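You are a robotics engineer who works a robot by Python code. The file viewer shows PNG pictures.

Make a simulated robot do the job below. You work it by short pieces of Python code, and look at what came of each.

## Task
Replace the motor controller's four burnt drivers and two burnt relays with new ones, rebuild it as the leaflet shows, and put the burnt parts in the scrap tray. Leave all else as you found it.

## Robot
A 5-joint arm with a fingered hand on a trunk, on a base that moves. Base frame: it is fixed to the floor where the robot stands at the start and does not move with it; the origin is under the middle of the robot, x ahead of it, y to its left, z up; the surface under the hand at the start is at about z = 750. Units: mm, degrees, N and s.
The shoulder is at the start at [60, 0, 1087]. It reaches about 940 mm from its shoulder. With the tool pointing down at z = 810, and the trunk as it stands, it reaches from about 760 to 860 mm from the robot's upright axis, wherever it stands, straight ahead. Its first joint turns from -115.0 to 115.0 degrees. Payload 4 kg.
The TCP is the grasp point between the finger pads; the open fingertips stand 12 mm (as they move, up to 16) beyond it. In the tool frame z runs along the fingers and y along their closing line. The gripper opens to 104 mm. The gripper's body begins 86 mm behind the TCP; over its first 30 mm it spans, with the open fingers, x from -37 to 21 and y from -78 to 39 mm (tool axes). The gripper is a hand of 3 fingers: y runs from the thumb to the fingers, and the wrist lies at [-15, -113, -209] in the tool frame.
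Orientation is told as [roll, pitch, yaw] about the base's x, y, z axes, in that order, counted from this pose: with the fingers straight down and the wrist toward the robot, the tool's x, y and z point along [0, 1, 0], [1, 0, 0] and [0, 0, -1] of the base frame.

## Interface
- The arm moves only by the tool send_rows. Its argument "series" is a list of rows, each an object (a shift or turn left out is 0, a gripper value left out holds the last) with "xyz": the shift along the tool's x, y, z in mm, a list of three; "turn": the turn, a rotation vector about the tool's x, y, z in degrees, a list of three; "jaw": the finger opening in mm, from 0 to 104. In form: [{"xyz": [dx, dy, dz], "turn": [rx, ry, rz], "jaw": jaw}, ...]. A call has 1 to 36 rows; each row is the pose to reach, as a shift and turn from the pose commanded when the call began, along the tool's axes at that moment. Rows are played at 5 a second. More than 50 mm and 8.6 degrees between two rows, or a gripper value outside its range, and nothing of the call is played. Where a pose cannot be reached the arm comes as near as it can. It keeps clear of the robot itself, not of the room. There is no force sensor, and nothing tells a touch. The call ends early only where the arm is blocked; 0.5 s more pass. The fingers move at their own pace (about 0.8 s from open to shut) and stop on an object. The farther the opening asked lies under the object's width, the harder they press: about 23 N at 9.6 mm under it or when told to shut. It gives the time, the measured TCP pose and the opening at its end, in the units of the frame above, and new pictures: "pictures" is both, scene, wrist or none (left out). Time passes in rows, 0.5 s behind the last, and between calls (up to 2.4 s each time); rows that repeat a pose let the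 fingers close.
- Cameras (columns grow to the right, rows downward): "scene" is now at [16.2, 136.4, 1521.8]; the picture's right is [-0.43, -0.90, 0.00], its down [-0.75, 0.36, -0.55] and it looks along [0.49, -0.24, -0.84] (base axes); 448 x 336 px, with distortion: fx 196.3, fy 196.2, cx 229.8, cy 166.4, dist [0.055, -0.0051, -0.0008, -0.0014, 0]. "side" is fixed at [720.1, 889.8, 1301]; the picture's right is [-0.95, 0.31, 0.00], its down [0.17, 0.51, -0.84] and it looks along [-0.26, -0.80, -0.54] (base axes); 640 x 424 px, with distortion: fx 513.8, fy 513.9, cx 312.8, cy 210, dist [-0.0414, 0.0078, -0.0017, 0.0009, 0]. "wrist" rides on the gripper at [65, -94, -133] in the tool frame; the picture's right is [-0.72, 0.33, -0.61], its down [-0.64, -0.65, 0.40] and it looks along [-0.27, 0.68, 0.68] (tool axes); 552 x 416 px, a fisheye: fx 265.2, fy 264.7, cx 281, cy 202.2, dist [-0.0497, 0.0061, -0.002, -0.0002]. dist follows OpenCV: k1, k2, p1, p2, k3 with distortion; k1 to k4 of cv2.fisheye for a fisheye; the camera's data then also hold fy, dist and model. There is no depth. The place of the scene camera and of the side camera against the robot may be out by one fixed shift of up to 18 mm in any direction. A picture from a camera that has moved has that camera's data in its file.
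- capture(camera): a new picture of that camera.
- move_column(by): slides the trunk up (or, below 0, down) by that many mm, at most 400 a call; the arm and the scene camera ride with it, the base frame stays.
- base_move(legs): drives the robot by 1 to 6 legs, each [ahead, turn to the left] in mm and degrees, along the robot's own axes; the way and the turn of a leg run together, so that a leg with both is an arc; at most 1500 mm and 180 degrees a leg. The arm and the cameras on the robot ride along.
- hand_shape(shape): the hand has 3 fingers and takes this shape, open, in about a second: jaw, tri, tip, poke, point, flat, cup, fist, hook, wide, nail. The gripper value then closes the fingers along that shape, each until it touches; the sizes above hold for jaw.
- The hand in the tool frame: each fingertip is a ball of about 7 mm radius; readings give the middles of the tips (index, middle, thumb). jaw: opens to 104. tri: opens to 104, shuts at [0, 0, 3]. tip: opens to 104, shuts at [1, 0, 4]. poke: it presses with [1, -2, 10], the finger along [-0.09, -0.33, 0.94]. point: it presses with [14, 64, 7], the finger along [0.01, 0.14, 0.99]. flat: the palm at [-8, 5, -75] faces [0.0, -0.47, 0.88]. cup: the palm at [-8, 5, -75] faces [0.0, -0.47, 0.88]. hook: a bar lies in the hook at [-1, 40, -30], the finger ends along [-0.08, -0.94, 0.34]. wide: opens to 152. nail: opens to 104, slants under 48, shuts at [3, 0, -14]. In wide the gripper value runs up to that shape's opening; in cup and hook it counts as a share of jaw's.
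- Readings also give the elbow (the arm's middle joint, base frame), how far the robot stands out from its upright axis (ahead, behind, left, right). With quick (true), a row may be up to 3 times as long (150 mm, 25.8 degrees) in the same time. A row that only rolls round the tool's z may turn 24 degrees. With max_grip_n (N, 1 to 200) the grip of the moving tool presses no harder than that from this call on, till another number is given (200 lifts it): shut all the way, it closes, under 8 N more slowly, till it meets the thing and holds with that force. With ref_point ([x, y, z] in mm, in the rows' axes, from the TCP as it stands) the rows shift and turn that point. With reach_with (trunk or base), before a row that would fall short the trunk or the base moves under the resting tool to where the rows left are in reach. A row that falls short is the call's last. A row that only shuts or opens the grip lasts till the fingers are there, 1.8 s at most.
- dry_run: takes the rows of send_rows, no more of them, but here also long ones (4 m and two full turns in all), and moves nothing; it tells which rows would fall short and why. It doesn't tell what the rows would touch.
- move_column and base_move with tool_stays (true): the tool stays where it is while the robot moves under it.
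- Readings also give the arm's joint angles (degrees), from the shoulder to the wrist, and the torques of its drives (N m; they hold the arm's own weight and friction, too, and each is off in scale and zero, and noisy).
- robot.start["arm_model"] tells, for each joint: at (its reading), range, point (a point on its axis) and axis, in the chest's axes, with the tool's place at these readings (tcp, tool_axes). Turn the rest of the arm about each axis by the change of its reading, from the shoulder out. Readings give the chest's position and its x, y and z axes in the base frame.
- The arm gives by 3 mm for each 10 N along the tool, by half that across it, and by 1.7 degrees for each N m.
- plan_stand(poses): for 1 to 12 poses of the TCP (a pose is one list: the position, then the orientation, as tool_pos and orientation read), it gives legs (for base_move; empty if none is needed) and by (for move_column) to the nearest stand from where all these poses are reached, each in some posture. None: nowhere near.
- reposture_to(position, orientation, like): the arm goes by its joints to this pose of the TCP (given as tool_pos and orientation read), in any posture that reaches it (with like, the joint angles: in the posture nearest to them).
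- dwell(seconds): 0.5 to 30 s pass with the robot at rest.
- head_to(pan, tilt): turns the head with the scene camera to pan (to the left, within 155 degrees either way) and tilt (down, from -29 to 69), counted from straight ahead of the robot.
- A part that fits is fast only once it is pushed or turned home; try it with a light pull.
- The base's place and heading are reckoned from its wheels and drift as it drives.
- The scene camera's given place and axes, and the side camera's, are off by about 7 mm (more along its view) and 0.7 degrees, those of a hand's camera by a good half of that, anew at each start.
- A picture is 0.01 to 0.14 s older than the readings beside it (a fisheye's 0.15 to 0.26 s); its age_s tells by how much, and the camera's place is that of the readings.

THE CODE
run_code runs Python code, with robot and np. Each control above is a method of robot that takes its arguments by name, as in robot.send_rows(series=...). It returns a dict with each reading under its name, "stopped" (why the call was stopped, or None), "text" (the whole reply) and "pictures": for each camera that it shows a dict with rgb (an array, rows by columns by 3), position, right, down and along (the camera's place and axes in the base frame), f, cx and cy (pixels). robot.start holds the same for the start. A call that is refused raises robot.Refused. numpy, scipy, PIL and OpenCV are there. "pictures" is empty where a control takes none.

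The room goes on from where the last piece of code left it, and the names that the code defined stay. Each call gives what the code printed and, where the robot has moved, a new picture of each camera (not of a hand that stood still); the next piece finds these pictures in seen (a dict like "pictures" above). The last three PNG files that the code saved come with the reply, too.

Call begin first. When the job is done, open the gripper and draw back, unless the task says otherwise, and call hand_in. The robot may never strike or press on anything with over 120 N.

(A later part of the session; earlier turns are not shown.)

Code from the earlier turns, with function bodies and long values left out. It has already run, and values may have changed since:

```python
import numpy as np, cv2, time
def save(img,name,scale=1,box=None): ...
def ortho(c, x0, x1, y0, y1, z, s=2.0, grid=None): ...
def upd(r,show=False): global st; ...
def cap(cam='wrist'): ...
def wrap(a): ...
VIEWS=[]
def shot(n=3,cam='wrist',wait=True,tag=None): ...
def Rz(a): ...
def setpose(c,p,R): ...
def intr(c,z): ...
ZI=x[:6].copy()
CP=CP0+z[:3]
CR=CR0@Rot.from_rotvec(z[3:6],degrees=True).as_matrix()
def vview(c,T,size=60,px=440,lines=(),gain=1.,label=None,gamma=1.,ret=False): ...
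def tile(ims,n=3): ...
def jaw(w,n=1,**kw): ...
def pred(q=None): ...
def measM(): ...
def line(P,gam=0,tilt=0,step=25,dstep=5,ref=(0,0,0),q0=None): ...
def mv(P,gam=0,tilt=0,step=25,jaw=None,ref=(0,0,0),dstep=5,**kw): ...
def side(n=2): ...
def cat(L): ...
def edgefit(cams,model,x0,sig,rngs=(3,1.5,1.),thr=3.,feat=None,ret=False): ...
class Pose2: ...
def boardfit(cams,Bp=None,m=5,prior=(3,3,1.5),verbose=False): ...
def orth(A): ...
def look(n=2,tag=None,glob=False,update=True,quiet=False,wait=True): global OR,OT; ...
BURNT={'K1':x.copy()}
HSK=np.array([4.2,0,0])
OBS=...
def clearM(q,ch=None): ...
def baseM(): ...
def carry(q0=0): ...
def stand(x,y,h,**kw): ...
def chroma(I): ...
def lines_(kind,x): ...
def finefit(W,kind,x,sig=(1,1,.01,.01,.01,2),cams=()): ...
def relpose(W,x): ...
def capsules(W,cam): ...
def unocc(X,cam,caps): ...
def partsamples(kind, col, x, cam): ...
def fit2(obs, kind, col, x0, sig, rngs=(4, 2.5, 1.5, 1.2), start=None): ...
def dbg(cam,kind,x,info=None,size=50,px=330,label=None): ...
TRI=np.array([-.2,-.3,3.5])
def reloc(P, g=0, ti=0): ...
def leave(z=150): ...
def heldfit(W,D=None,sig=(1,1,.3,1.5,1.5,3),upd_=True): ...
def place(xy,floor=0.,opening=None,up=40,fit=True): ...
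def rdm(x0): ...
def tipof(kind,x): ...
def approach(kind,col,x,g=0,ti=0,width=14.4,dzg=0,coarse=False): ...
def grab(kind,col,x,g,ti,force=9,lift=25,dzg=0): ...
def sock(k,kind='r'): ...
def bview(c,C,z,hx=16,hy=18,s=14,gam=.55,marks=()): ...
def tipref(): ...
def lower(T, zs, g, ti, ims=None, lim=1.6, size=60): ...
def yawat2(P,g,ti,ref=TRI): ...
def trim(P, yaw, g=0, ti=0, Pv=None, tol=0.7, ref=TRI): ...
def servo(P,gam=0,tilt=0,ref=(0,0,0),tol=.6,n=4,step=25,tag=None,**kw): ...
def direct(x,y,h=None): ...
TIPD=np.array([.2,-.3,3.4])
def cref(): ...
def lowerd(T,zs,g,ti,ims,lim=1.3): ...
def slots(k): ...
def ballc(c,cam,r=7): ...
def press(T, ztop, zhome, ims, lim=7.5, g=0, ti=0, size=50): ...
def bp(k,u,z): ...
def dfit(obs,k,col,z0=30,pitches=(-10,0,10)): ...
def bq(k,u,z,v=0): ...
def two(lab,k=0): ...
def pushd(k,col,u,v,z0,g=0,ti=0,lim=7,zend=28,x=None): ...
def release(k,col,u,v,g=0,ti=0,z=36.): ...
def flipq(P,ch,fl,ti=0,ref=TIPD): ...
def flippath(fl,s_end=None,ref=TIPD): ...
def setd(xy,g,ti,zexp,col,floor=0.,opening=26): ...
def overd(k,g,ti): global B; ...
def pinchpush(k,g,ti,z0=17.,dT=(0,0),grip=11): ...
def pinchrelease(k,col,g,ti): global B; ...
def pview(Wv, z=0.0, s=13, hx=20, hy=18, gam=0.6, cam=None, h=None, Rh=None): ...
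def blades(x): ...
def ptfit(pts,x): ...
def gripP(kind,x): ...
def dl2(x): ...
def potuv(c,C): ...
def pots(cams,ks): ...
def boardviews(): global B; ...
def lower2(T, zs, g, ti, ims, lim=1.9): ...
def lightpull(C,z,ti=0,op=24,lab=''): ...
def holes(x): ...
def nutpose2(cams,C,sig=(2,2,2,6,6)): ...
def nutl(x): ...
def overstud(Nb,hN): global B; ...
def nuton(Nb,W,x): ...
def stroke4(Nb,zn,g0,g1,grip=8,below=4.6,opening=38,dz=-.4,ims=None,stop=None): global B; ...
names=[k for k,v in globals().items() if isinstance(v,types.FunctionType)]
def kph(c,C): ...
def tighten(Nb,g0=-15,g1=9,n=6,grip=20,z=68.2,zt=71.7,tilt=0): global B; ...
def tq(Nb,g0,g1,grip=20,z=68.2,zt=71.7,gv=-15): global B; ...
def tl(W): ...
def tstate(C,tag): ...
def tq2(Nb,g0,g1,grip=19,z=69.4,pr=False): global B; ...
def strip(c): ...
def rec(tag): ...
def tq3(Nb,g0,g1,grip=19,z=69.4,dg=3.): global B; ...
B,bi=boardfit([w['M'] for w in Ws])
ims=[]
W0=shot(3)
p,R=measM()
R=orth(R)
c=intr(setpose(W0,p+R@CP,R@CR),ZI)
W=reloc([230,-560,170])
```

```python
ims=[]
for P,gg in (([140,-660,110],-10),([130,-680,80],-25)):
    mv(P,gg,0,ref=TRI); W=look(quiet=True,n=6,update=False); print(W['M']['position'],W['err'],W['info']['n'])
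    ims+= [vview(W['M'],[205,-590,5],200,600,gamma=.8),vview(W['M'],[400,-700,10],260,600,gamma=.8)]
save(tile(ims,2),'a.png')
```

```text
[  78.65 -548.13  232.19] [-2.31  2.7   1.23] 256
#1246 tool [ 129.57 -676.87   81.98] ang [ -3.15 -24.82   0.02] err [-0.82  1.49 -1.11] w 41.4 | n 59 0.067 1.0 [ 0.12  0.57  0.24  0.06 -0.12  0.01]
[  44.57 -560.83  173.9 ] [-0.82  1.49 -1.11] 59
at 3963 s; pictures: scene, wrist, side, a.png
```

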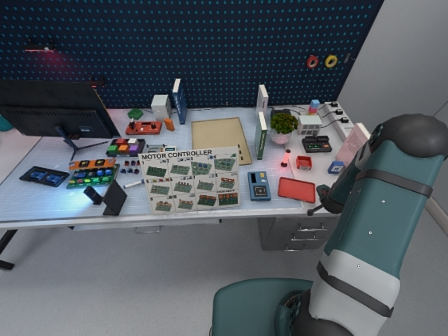

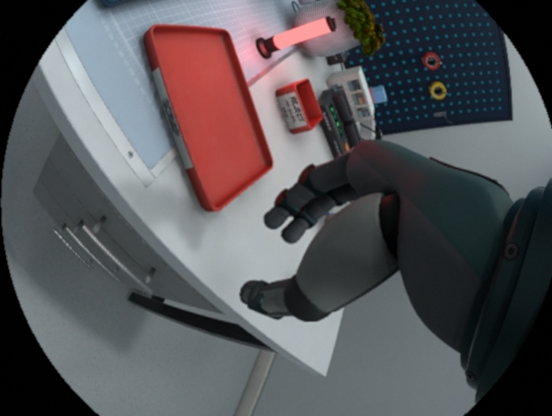

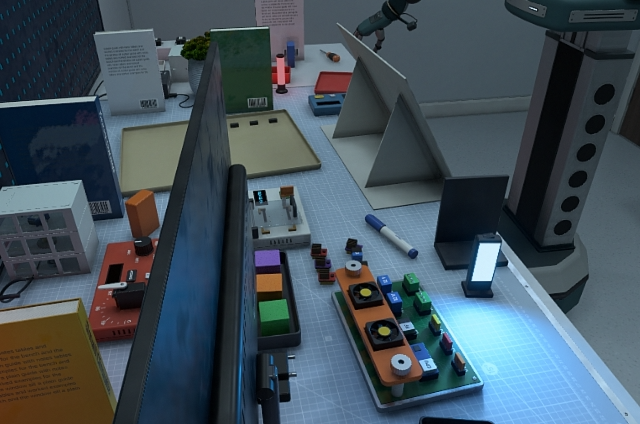

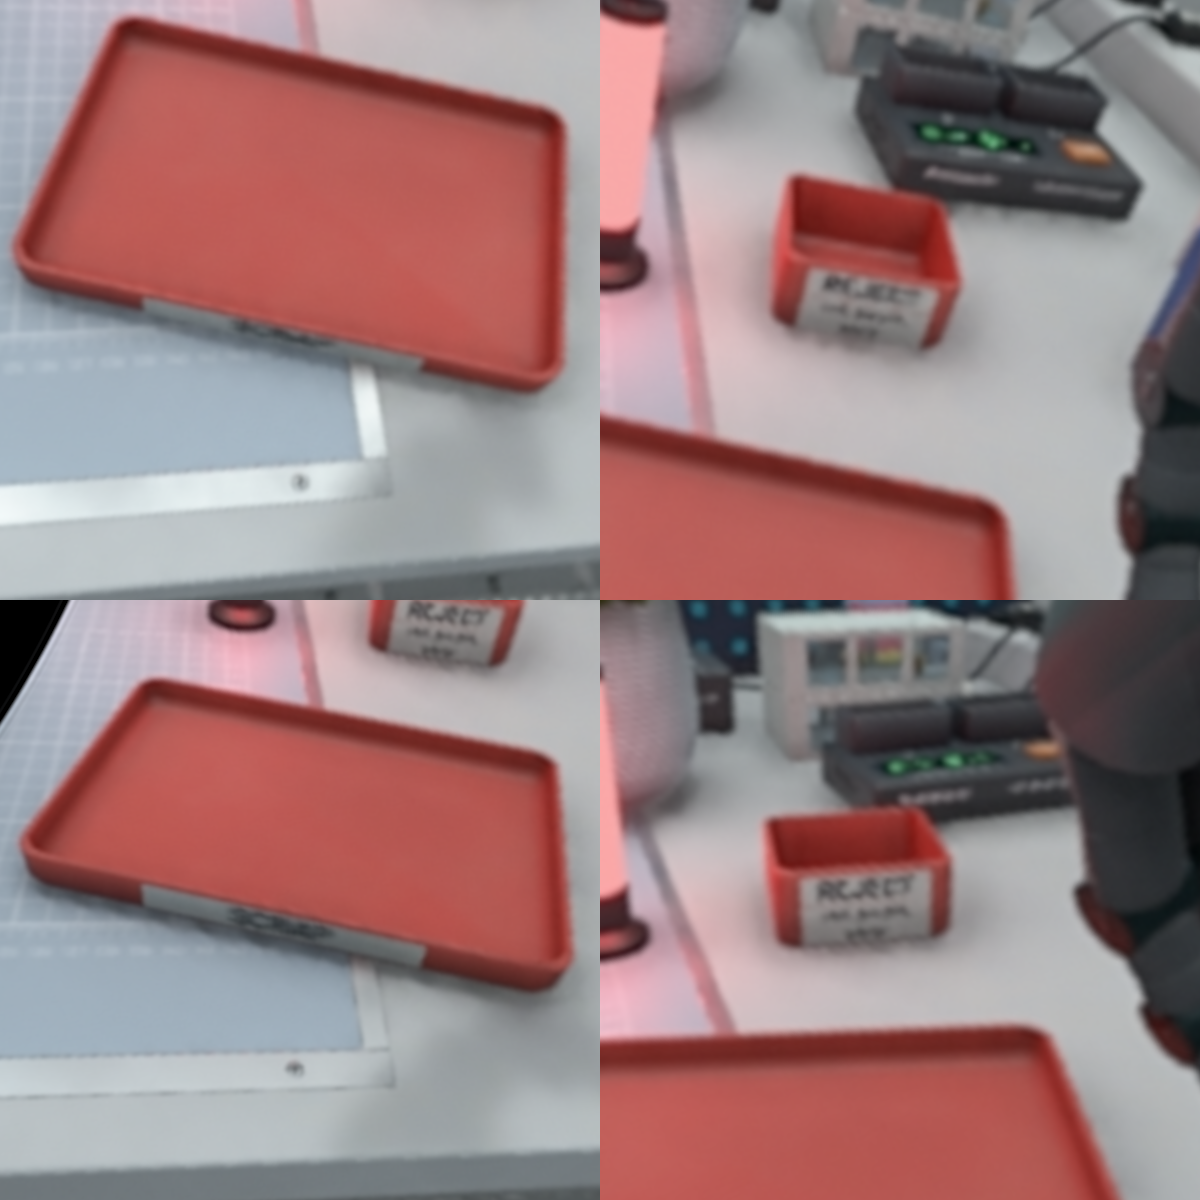

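```python
print([n for n in names if n in ('seg','rect','rrect','lin','edge','poly','tri3','triang','back','unproj','hit','ray')])
mv([120,-680,55],-32,0,ref=TRI); W=look(quiet=True,n=10,update=False); print(W['M']['position'],W['err'],W['info']['n'])
V=[VIEWS[1244],VIEWS[1245],VIEWS[1246],W]
im=vview(W['M'],[195,-592,6],75,900,gamma=.8)[300:600]
save(np.vstack([im,np.hstack([ortho(v['M'],150,350,-720,-495,12,2,50) for v in V[:2]])]),'a.png')
```

```text
['ray', 'rect', 'seg', 'lin']
#1247 tool [ 116.97 -675.91   56.11] ang [  2.63 -31.59  -0.47] err [-3.23  2.06 -1.75] w 41.4 | n 24 0.202 0.96 [0.   1.07 0.28 0.15 0.08 0.  ]
[  20.92 -558.94  135.07] [-3.23  2.06 -1.75] 24
at 3965 s; pictures: scene, wrist, side, a.png
```

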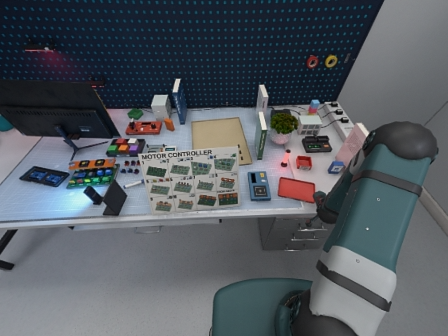

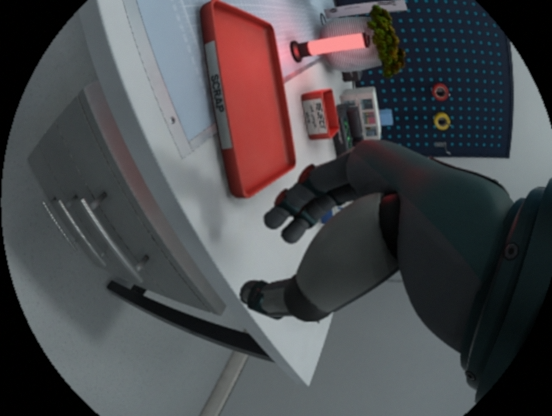

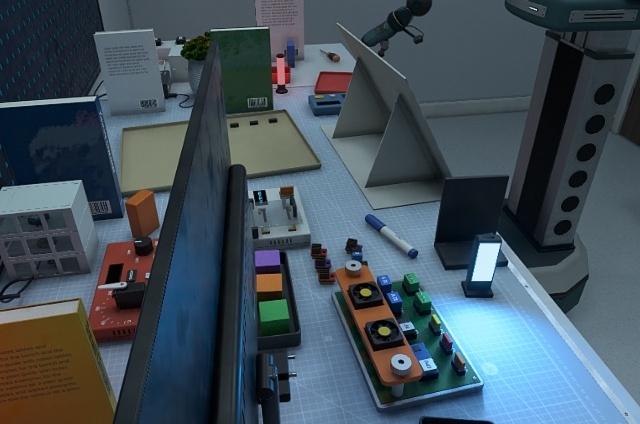

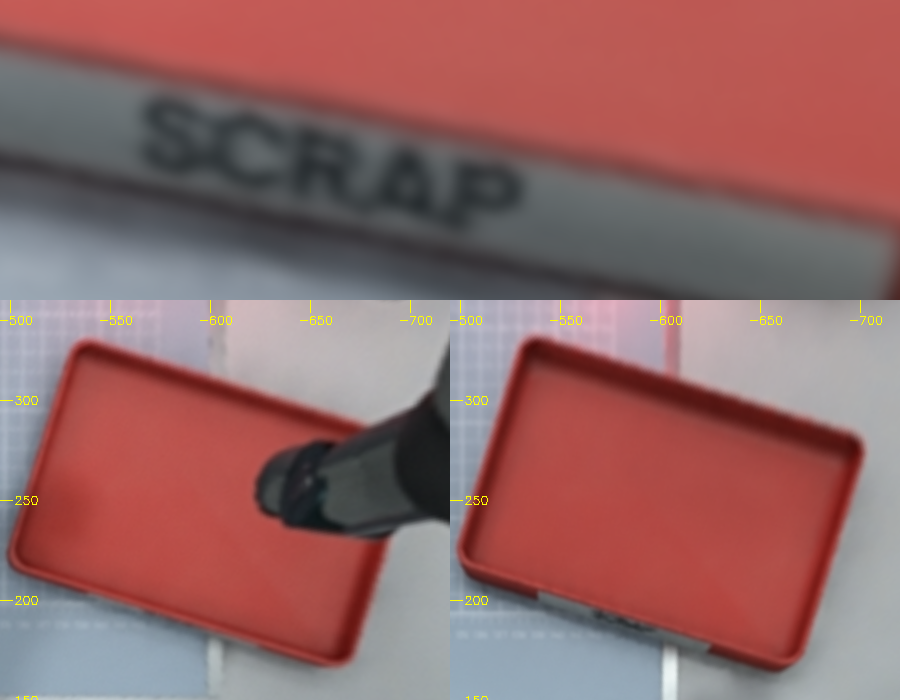

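```python
def sg(a,b,n):
    a=np.array(a,float); b=np.array(b,float); t=(np.arange(n)+.5)/n; return a+(b-a)*t[:,None],np.tile((b-a)/np.linalg.norm(b-a),(n,1))
def traymodel(x,c):
    T=Pose2(*x[:3]); hu,hv,z=x[3:6]; cp=T.inv(c['position']); L=[]
    for s in (1,-1):
        if s*cp[0]<hu-5: L.append(sg(T([s*hu,-hv+12,z]),T([s*hu,hv-12,z]),24))
        if s*cp[1]<hv-5: L.append(sg(T([-hu+12,s*hv,z]),T([hu-12,s*hv,z]),16))
        if s*cp[0]>hu+15: L.append(sg(T([s*hu,-hv+12,x[6]]),T([s*hu,hv-12,x[6]]),24))
        if s*cp[1]>hv+15: L.append(sg(T([-hu+12,s*hv,x[6]]),T([hu-12,s*hv,x[6]]),16))
    return cat(L)
redf=lambda I:np.clip(I[...,:1]-I[...,1:2],0,60)*2
mv([140,-660,110],-10,0,ref=TRI); mv([230,-620,120],0,0,ref=TRI); Wa=look(quiet=True,n=4); print(Wa['info'],Wa['err'])
mv([250,-560,110],0,0,ref=TRI); Wb=look(quiet=True,n=4); print(Wb['info'],Wb['err'])
cams=[v['M'] for v in (VIEWS[1244],VIEWS[1245],Wa,Wb)]
xt,info=edgefit(cams,traymodel,[249,-601,-16.6,61,90,13,0],[5,5,3,4,4,4,1],rngs=(5,3,1.5),feat=redf); print(xt,info)
T=Pose2(*xt[:3]); L=[np.array([T([a*xt[3],b*xt[4],xt[5]]) for a,b in ((1,1),(1,-1),(-1,-1),(-1,1),(1,1))]),np.array([T([a*(xt[3]-3),b*(xt[4]-3),2.5]) for a,b in ((1,1),(1,-1),(-1,-1),(-1,1),(1,1))])]
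save(tile([vview(c,[*xt[:2],5],230,560,lines=L) for c in cams],2),'a.png')
```

```text
{'n': 456, 'ok': True, 'med': 0.067, 'inl': 0.99, 'dx': array([ 0.21,  0.27,  0.8 , -0.01, -0.1 ,  0.03]), 'sd': array([0.09, 0.15, 0.25, 0.03, 0.03, 0.01])} [ 0.94  2.49 -0.63]
{'n': 567, 'ok': True, 'med': 0.086, 'inl': 0.98, 'dx': array([ 0.53,  0.  ,  0.12,  0.04, -0.13, -0.04]), 'sd': array([0.08, 0.12, 0.13, 0.02, 0.02, 0.01])} [ 0.69 -1.81 -0.14]
[ 248.47 -600.07  -17.29   59.51   89.84   14.96    3.23] {'n': 253, 'of': 288, 'med': 0.1, 'sd': array([0.09, 0.07, 0.05, 0.1 , 0.11, 0.23, 0.4 ])}
at 3970 s; pictures: scene, wrist, side, a.png
```

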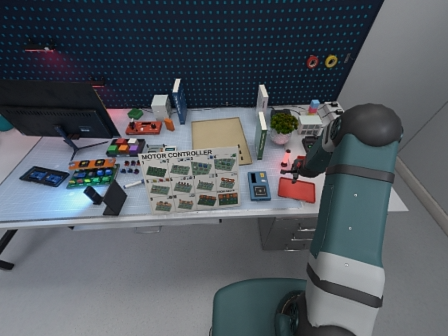

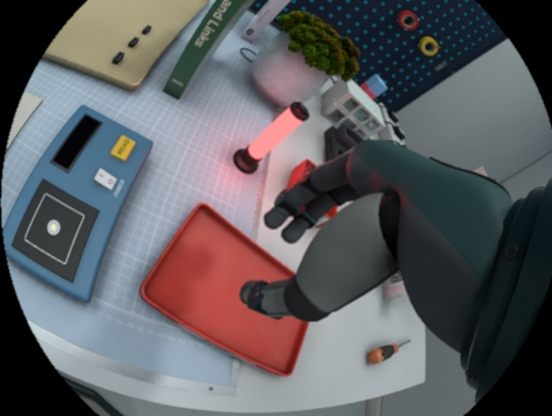

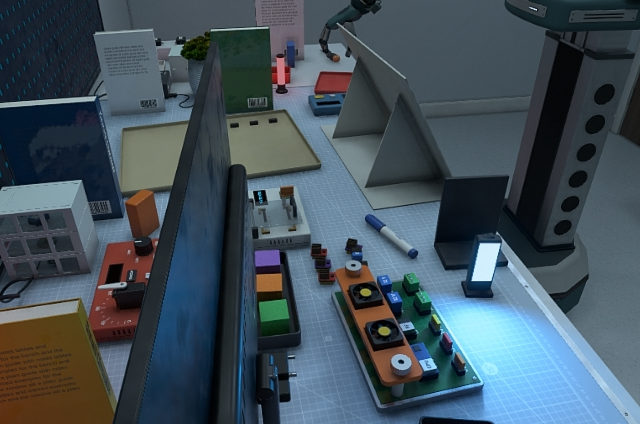

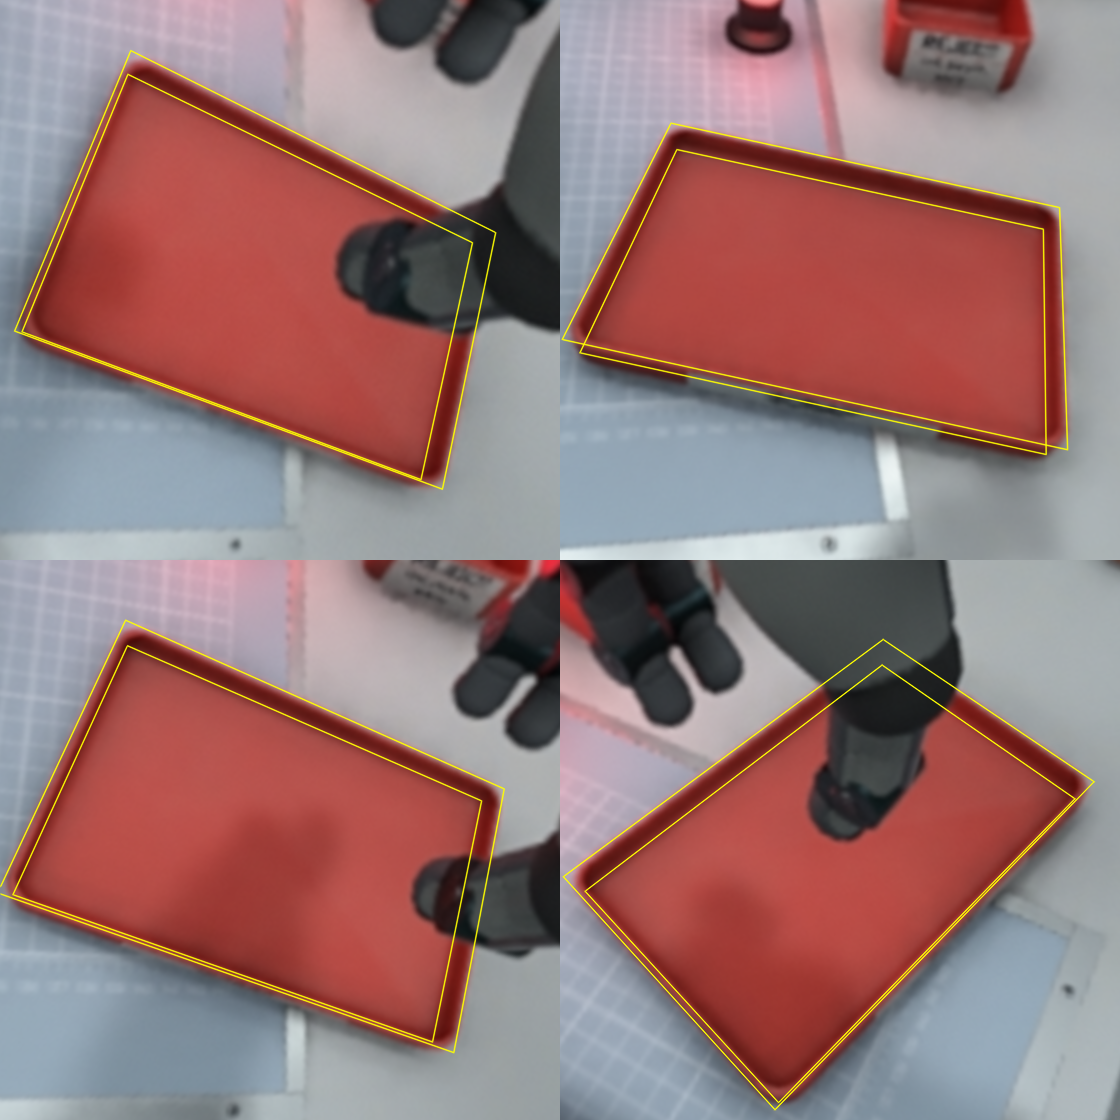

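```python
XT=xt.copy()
OBS[:]=[o for o in OBS if o[0]!='redlamp']+[('redlamp',(398,-615,0),(445,-565,125)),('reject',(375,-745,0),(450,-655,42)),('reader',(195,-475,0),(380,-360,32))]
def goB():
    leave(150); carry(12); stand(-195,440,0); W=reloc([420,340,165]); Bn,bi=boardfit(W['M']); print('board',Bn,bi)
    assert bi['n']>=6 and np.hypot(Bn.x-B.x,Bn.y-B.y)<1.5,'frame?'
    return W
upd(robot.hand_shape(shape='tip')); jaw(34,max_grip_n=6)
W=goB(); print(BURNT)
```

```text
legs [[0.0, 81.6], [849.9, 0.0], [0.0, -79.2]] (205, 'easel', 1) 140 [-195.  440.   -0.]
global (np.float64(0.8000000000000043), array([-9.6, -6.6]), [array([1.6, 1.4, 1.6, 1.7, 3.4], dtype=float32), array([2. , 1.9, 1.9, 1.8, 3.6], dtype=float32)], np.float64(0.018), 55013)
#1250 tool [433.44 347.3  165.51] ang [-13.58  -0.16  -0.04] err [ 0.03 -0.02  0.08] w 34.1 | n 1188 0.102 0.97 [ 0.32 -0.01 -0.28  0.03  0.03  0.  ]
base [-170.7   466.77   -0.82]
board Pose(435.09,459.93,3.43) {'n': 12, 'med': 0.06}
{'K1': array([410.82, 315.68,  26.22,   0.  ,  -0.  ,  -8.2 ]), 'K2': array([410.84, 278.69,  26.21,   0.  ,  -0.  ,  -7.37]), 'J3': array([475. , 315. ,  10.6,   0. ,   0. , -10. ]), 'J4': array([475.  , 280.  ,  10.6 ,   0.  ,   0.  ,  -8.85]), 'J2': array([475.  , 245.  ,  10.6 ,   0.  ,   0.  , -20.08]), 'J1': array([410.  , 245.  ,  10.6 ,   0.  ,   0.  , -26.38])}
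at 3993 s; pictures: scene, wrist, side
```

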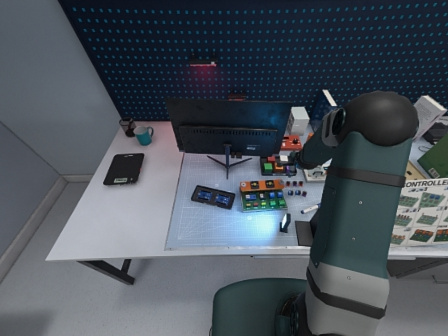

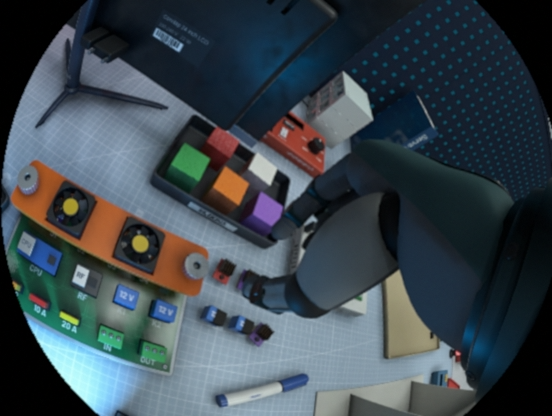

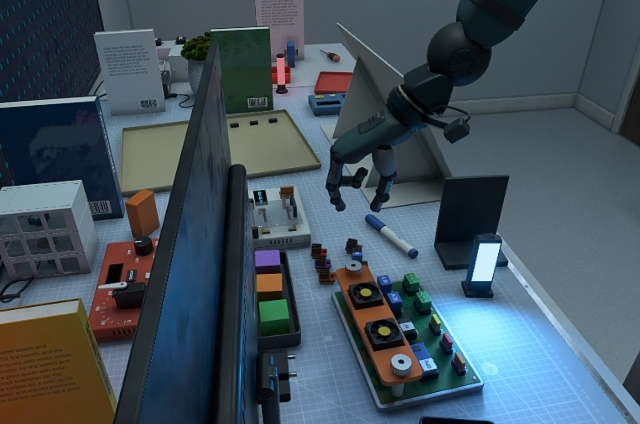

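```python
print(HSK)
Ws=[]
for P in ([440,235,75],[470,205,75]):
    qs=line(P,0,0,ref=TIPD); print(min(clearM(q) for q in qs))
    mv([P[0],P[1],110],0,ref=TIPD); mv(P,0,ref=TIPD); Ws.append(look(quiet=True,n=5))
D=side(5)
def xpart(k):
    x=BURNT[k].copy()
    if k[0]=='J': x[:2]-=(Rz(x[5])@np.array([HSK[0],HSK[1],0]))[:2]
    return x
L=[l for k in BURNT for l in lines_('r' if k[0]=='K' else 'd',xpart(k))]
save(tile([vview(c,[442,280,12],130,640,gamma=.7,lines=l) for c in (Ws[1]['M'],D) for l in ([],L)],2),'a.png')
```

```text
[4.2 0.  0. ]
(31, 'flasher', 0)
(14, 'flasher', 0)
at 3998 s; pictures: scene, wrist, side, a.png
```

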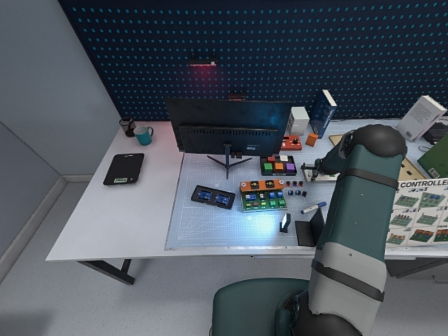

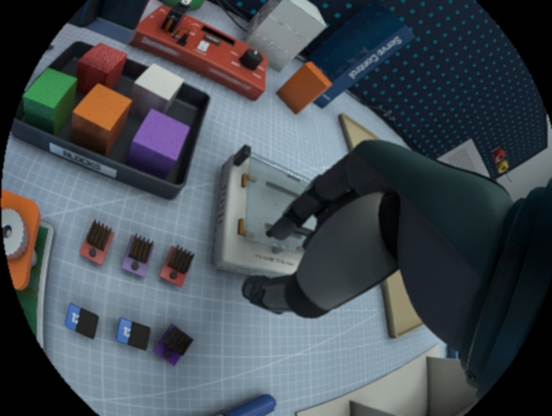

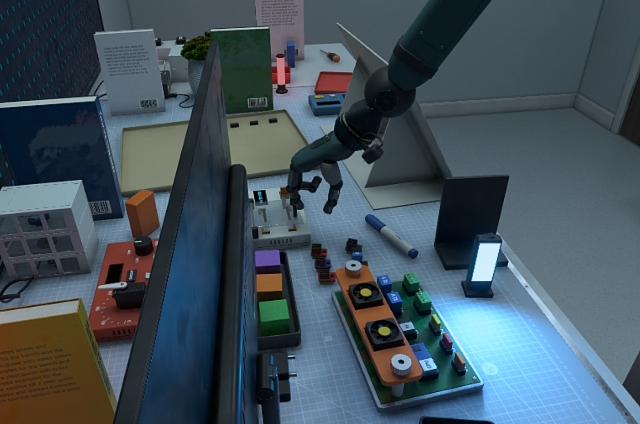

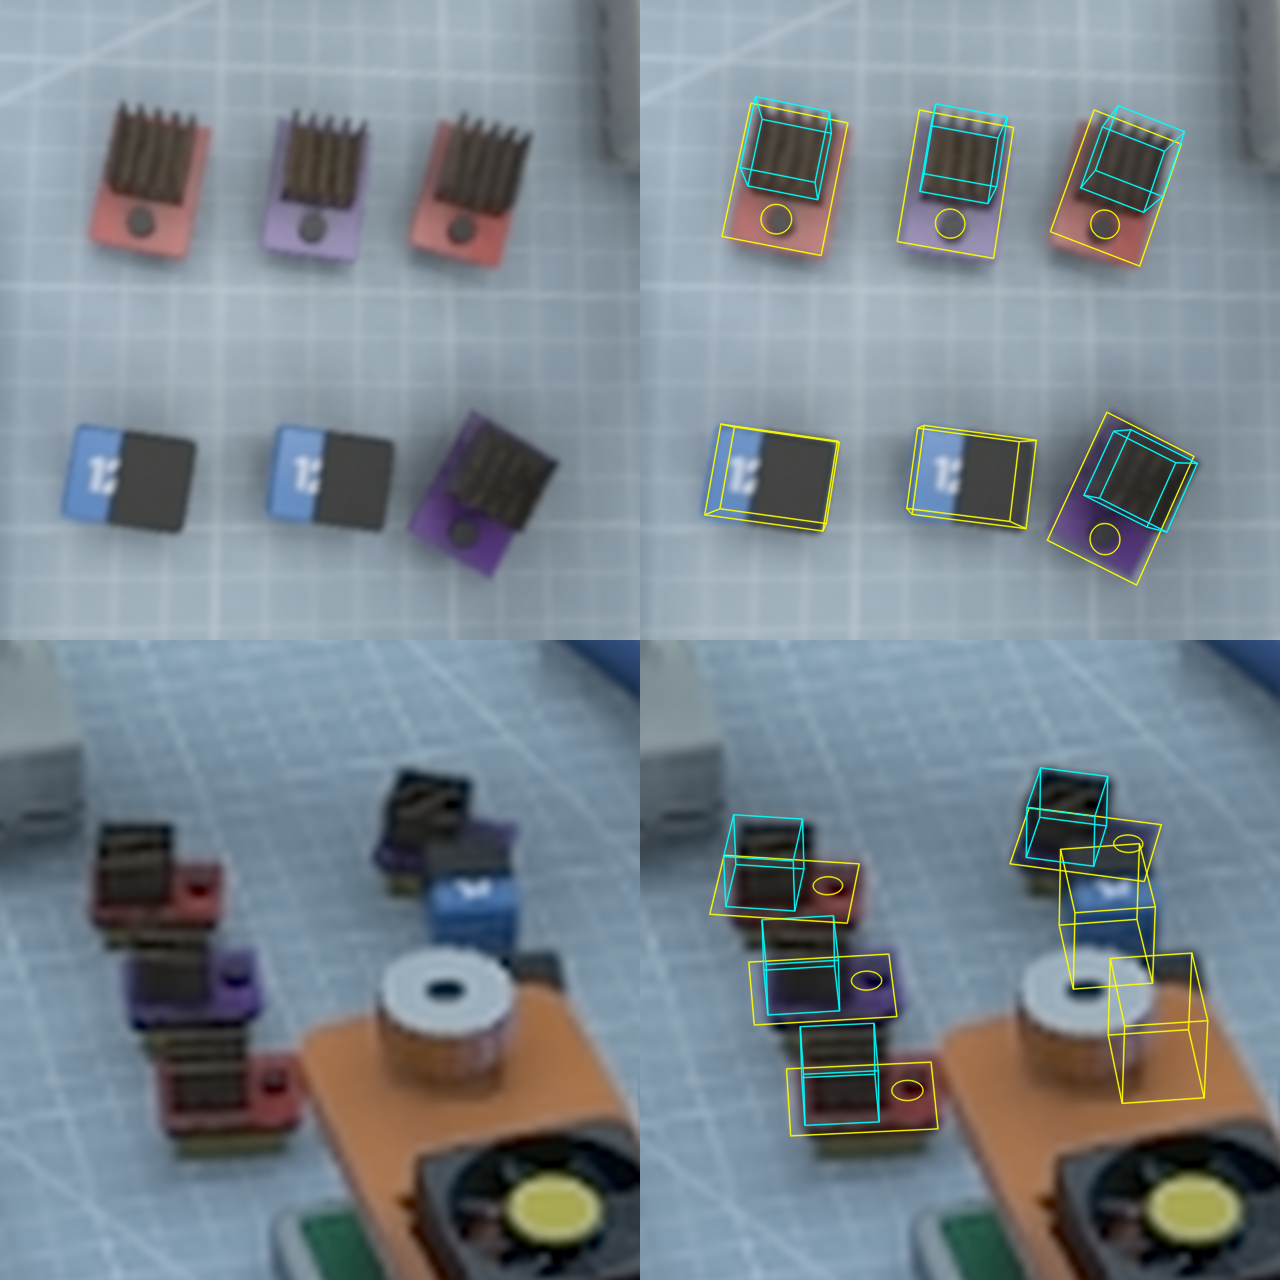

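```python
ADJ={'J1':(0,-.3),'J2':(-.8,.6),'J3':(-.7,-.3),'J4':(-1,-.3),'K1':(0,0),'K2':(0,0)}
def pickb(k,z=20.3,grip=7):
    x=BURNT[k]; P=x[:2]+ADJ[k]; op=28 if k[0]=='J' else 33
    p,R=pred(); p=p+R@TIPD
    if p[2]<100: mv([p[0],p[1],105],0,ref=TIPD)
    g=0.; dy=wrap(yawat2([*P,z],0,0,TIPD)-x[5]); g=float(np.clip(dy/1.36,-4,4)); print('yaw diff',dy,'g',g)
    mv([*P,105],g,ref=TIPD,jaw=op); mv([*P,45],g,ref=TIPD,step=14); W0=look(quiet=True)
    W=servo(np.array([*P,z]),g,ref=TIPD,step=6,tol=.8,n=3)
    jaw(0,max_grip_n=4); jaw(0,max_grip_n=grip); w0=st['gripper_width']; t=np.array(st['fingertips']); print('w',w0,t[[0,2]].tolist())
    W1=look(update=False,quiet=True); mv([*P,z+8],g,ref=TIPD,step=4); mv([*P,60],g,ref=TIPD,step=8); W2=look(quiet=True,n=3); D=side(3); t=np.array(st['fingertips']); print('lifted w',st['gripper_width'],'gap',np.linalg.norm(t[0]-t[2]))
    ims=[vview(W['M'],[*P,15],70,350,gamma=.7),vview(W1['M'],[*P,15],70,350,gamma=.7),vview(W2['M'],[*P,52],70,350,gamma=.7),vview(D,[*P,50],90,350,gamma=.7)]
    assert np.linalg.norm(t[0]-t[2])>20,'empty'
    return g,(W1['p']+W1['R']@TIPD)[2],ims
gk,zk,ims=pickb('J1'); print(zk); save(np.hstack(ims),'a.png')
```

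```text
yaw diff 1.7343662484822744 g 1.2752693003546134
#1255 servo [410.  244.7  20.3] e [ 0.01  0.25 -0.25] ang [-26.33   1.24  -0.17] it 2 w 28.1 n 236 0.92
w 13.3 [[0.1, 15.1, 4.1], [0.6, -11.0, 3.1]]
lifted w 15.0 gap 26.541100203269647
19.955777717671637
at 4009 s; pictures: scene, wrist, side, a.png
```

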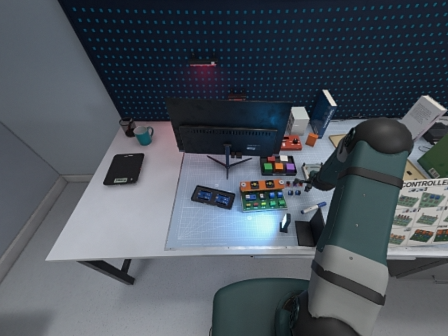

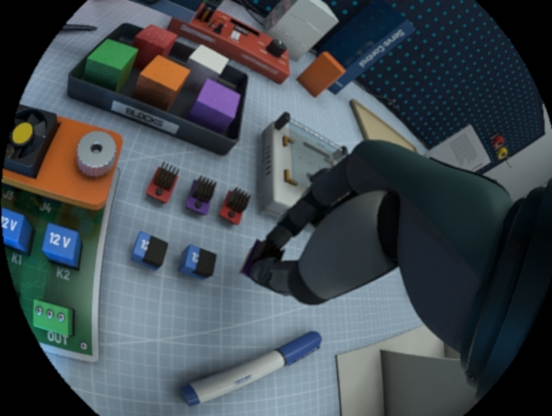

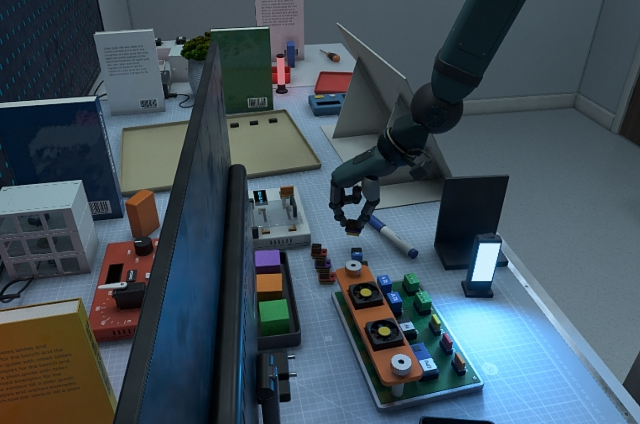

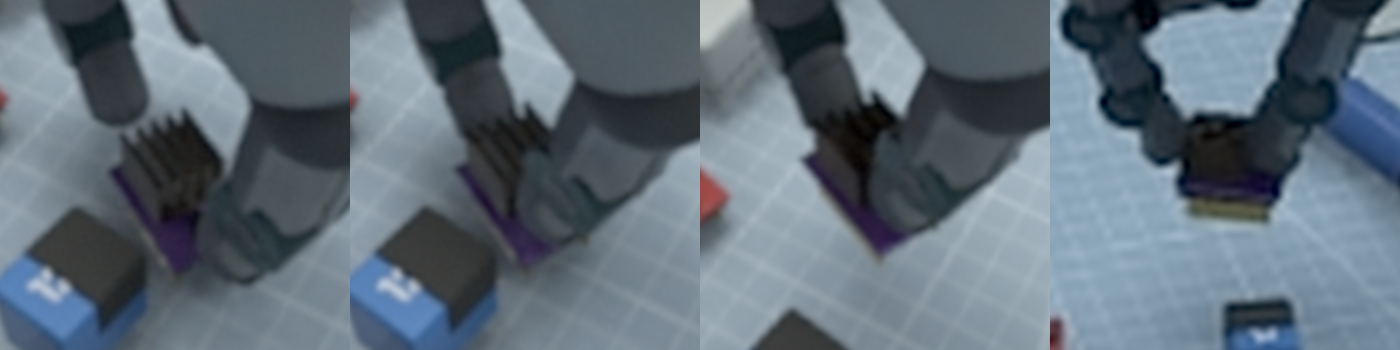

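```python
def held():
    t=np.array(st['fingertips']); return np.linalg.norm(t[0]-t[2])
def trayfit(cams,x0):
    x0=np.array(x0,float)
    # coarse search on the red mask, then edges
    c=cams[0]; im=ortho(c,x0[0]-130,x0[0]+130,x0[1]-160,x0[1]+160,12,1).astype(np.float32); red=np.clip((im[...,0]-im[...,1]-25)/30,0,1)-.5
    Tm=np.zeros((200,240),np.float32); T=Pose2(0,0,x0[2]); pts=np.array([T([a*x0[3],b*x0[4],0]) for a,b in ((1,1),(1,-1),(-1,-1),(-1,1))])
    cv2.fillPoly(Tm,[np.round(np.c_[120-pts[:,1],100-pts[:,0]]).astype(np.int32)],1); Tm=cv2.GaussianBlur(Tm,(0,0),2); Tm=Tm-cv2.GaussianBlur(Tm,(0,0),8)
    s=cv2.matchTemplate(red,Tm,cv2.TM_CCORR); i,j=np.unravel_index(s.argmax(),s.shape); x0[0]+=30-i; x0[1]+=40-j
    return edgefit(cams,traymodel,x0,[4,4,2,.01,.01,.01,.01],rngs=(4,2.5,1.5),feat=redf)
def traylines(xt):
    T=Pose2(*xt[:3]); return [np.array([T([a*xt[3],b*xt[4],xt[5]]) for a,b in ((1,1),(1,-1),(-1,-1),(-1,1),(1,1))])]
def goT():
    leave(150); carry(12); stand(-305,-430,0); print('odo',baseM(),'gap',held()); assert held()>20
    W=reloc([230,-570,170]); x,info=trayfit([W['M']],XT); print('tray',x[:3],info['n'],info['med'])
    return W,x
print(trayfit([VIEWS[1244]['M']],XT+[12,-17,0,0,0,0,0]))
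W,xt=goT(); save(vview(W['M'],[*xt[:2],5],260,600,lines=traylines(xt)),'a.png')
```

```text
(array([ 248.52, -600.15,  -17.29,   59.51,   89.84,   14.96,    3.23]), {'n': 57, 'of': 64, 'med': 0.19, 'sd': array([0.11, 0.17, 0.12, 0.01, 0.01, 0.01, 0.01])})
legs [[0.0, 82.3], [-906.8, 0.0], [0.0, -81.5]] (170, 'easel', 1) 85 [-305. -430.    0.]
odo [-305.29 -448.09   -1.63] gap 25.55503864211518
global (np.float64(1.100000000000005), array([-12.7, -17.9]), [array([0.2, 0.8, 0.7, 0.2, 2.1], dtype=float32), array([1.1, 0.8, 0.9, 1.2, 1. ], dtype=float32)], np.float64(0.0081), 61588)
#1258 tool [ 239.95 -549.31  174.36] ang [-15.22   0.38   0.08] err [ 0.   -0.02  0.02] w 14.1 | n 682 0.091 0.98 [-1.53  1.25  0.67  0.06 -0.1  -0.09]
base [-295.33 -438.73   -0.62]
tray [ 248.74 -599.94  -17.12] 55 0.12
at 4028 s; pictures: scene, wrist, side, a.png
```

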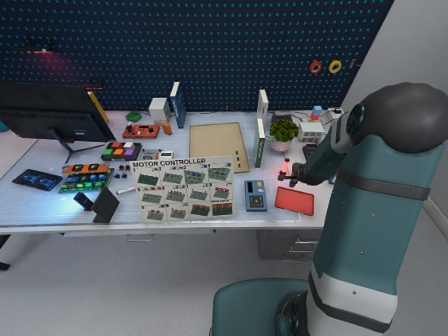

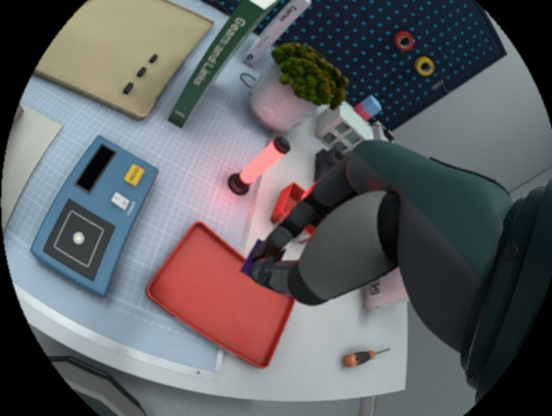

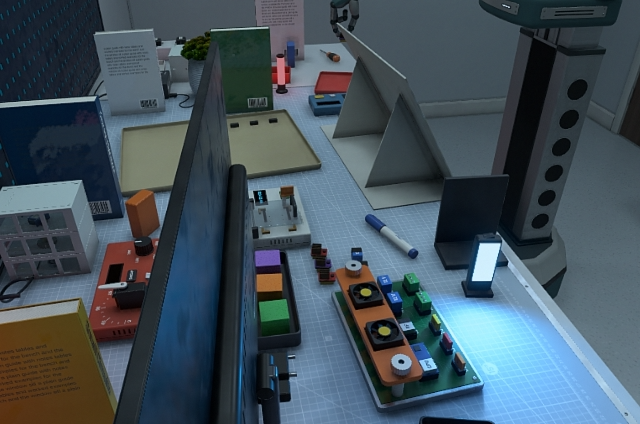

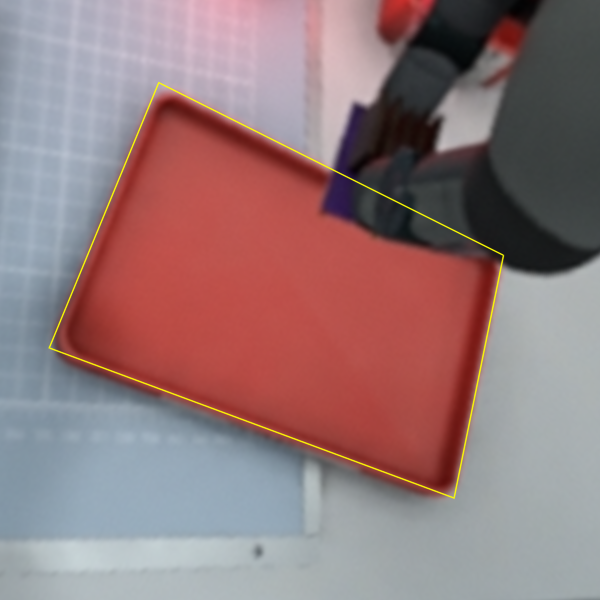

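```python
TS={'J1':(20,-58),'K2':(-16,-35),'K1':(-16,12),'J2':(20,-12),'J4':(20,35),'J3':(-12,58)}; PUT={}
def putb(k,xt,g,zk,floor=None):
    P=Pose2(*xt[:3])([*TS[k],0])[:2]; op=27 if k[0]=='J' else 32
    mv([*P,100],g,ref=TIPD); mv([*P,45],g,ref=TIPD,step=14); W=look(quiet=True)
    W=servo(np.array([*P,zk+8]),g,ref=TIPD,step=6,tol=.9,n=2)
    for dz in ((4.5,3.3,2.1,1.) if floor is None else (floor+1.5,floor+.2,floor-.8)):
        mv([*P,zk+dz],g,ref=TIPD,step=1.5); W=look(update=False,quiet=True,n=2); za=(W['p']+W['R']@TIPD)[2]; print('  cmd %.1f at %.2f'%(dz,za-zk),W['info']['n'],st['joint torques'][1],st['joint torques'][3],st['gripper_width'])
        if za-zk-dz>1.6 or (floor is not None and za-zk<floor+.2): break
    jaw(op,max_grip_n=4); W2=look(update=False,quiet=True)
    mv([*P,za+25],g,ref=TIPD,step=5); mv([*P,90],g,ref=TIPD,step=12); W3=look(quiet=True,n=3); PUT[k]=P
    return [vview(W['M'],[*P,15],70,350,gamma=.8),vview(W2['M'],[*P,15],70,350,gamma=.8),vview(W3['M'],[*P,15],70,350,gamma=.8),vview(W3['M'],[*xt[:2],10],220,350,gamma=.8,lines=traylines(xt))]
ims=putb('J1',xt,gk,zk); save(np.hstack(ims),'a.png')
```

```text
#1261 servo [ 250.77 -661.26   27.96] e [-1.27  0.15  0.26] ang [-28.05   1.34   0.02] it 2 w 14.2 n 313 0.98
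  cmd 4.5 at 4.67 288 -16.05 -4.06 14.2
  cmd 3.3 at 3.86 284 -15.55 -3.96 14.2
  cmd 2.1 at 3.61 277 -14.09 -2.81 14.3
  cmd 1.0 at 3.53 277 -12.93 -2.58 14.3
at 4043 s; pictures: scene, wrist, side, a.png
```

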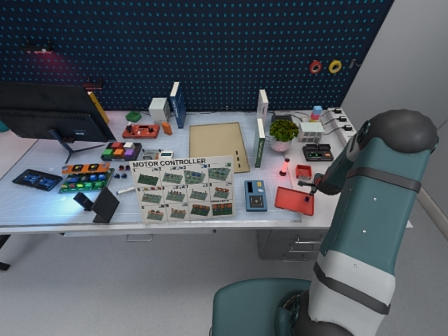

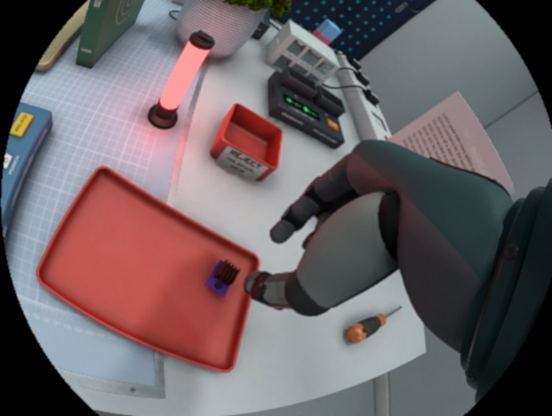

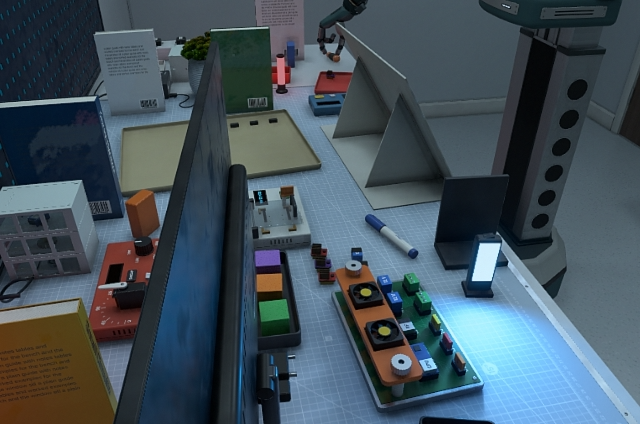

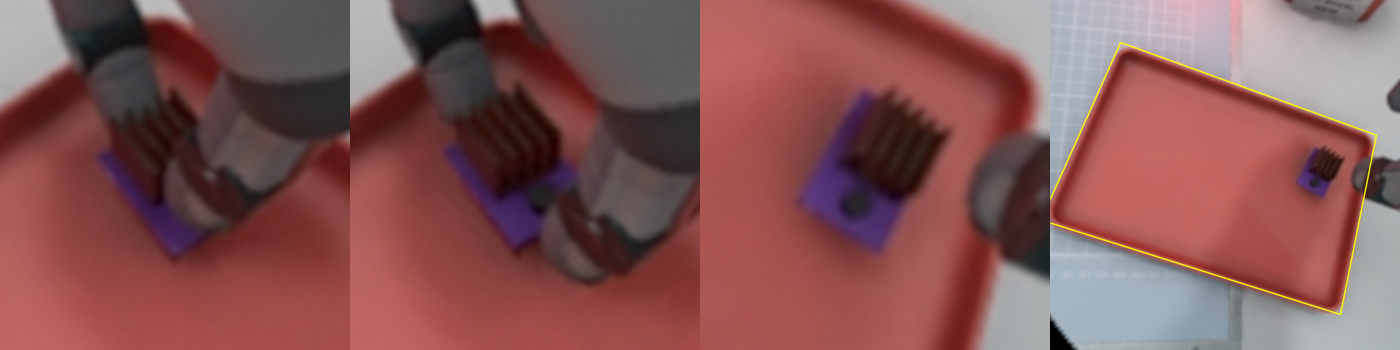

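```python
W=goB(); gk,zk,ims=pickb('K2',z=20.0,grip=8); print(zk); save(np.hstack(ims),'a.png')
```

```text
legs [[0.0, 84.1], [884.4, 0.0], [0.0, -83.5]] (165, 'easel', 1) 74 [-195.  440.   -0.]
global (np.float64(0.1000000000000032), array([-4. ,  3.8]), [array([3.3, 1.7, 1.6, 1.7, 1.7], dtype=float32), array([3.4, 1.7, 1.8, 1.9, 1.5], dtype=float32)], np.float64(0.0178), 59357)
#1268 tool [423.75 338.35 169.72] ang [-10.74   0.21  -0.2 ] err [ 0.   -0.03  0.02] w 30.1 | n 1404 0.1 0.97 [-0.22 -0.08  0.24  0.03 -0.02  0.03]
base [-172.18  422.82   -0.6 ]
board Pose(435.14,459.74,3.32) {'n': 17, 'med': 0.08}
yaw diff -9.542734403192043 g -4.0
#1271 servo [410.84 278.69  20.  ] e [-0.34 -0.06 -0.19] ang [-11.6   -3.74  -0.1 ] it 2 w 34.6 n 408 0.92
w 11.7 [[1.5, 12.3, 5.0], [-0.4, -13.9, 3.2]]
lifted w 12.5 gap 25.6659307253799
20.08138169765229
at 4076 s; pictures: scene, wrist, side, a.png
```

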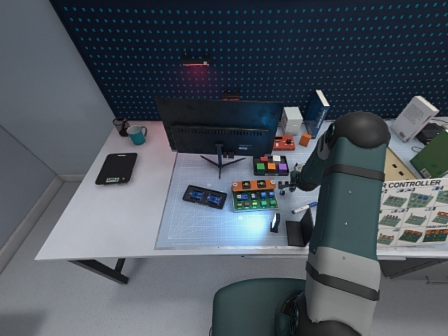

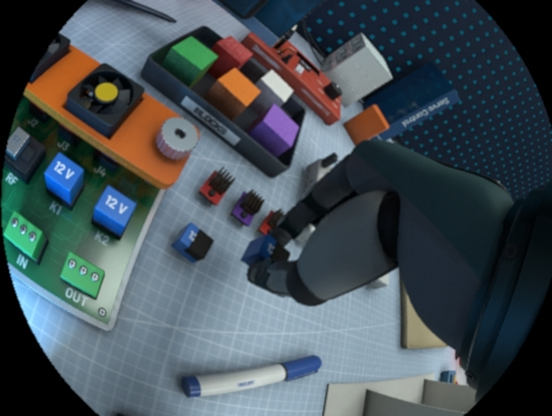

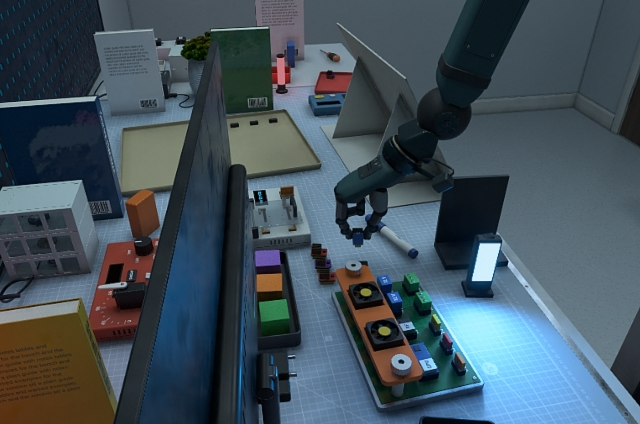

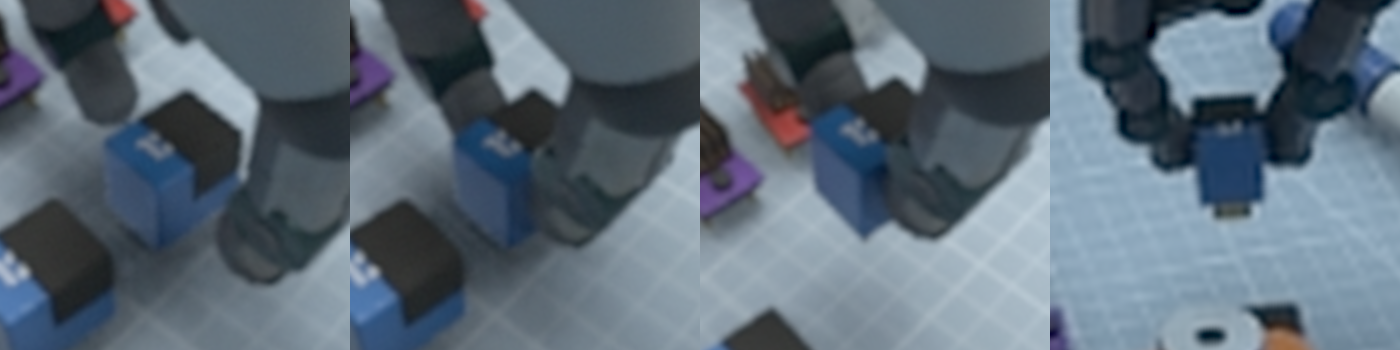

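```python
def deliver(k,gk,zk):
    W,xt=goT(); assert np.hypot(*(xt[:2]-XT[:2]))<22 and abs(xt[2]-XT[2])<1.5
    im=vview(W['M'],[*xt[:2],5],230,350,lines=traylines(xt))
    return [im]+putb(k,xt,gk,zk,floor=3.7)
ims=deliver('K2',gk,zk); save(np.hstack(ims),'a.png')
```

```text
legs [[0.0, 81.7], [-863.1, 0.0], [0.0, -81.1]] (171, 'easel', 1) 85 [-305. -430.   -0.]
odo [-354.64 -391.27   -3.61] gap 26.24404694402142
global (np.float64(-0.19999999999999662), array([ 2.6, -1.7]), [array([1.5, 0.2, 0.8, 0.5, 0.4], dtype=float32), array([1.1, 0.9, 0.9, 0.7, 0.7], dtype=float32)], np.float64(0.0072), 64662)
#1274 tool [ 228.76 -564.62  172.46] ang [-19.97   0.03  -0.19] err [0. 0. 0.] w 12.5 | n 657 0.091 0.97 [ 0.31  1.55 -0.8   0.02 -0.02 -0.02]
base [-356.39 -385.82   -3.77]
tray [ 248.76 -599.99  -17.2 ] 52 0.18
#1277 servo [ 223.13 -628.69   28.08] e [ 0.45  0.78 -0.56] ang [-20.26  -4.09  -0.27] it 2 w 11.4 n 296 1.0
  cmd 5.2 at 4.73 283 -16.64 -5.05 11.4
  cmd 3.9 at 4.82 278 -16.89 -4.86 11.4
  cmd 2.9 at 3.49 275 -16.32 -4.69 11.4
at 4108 s; pictures: scene, wrist, side, a.png
```

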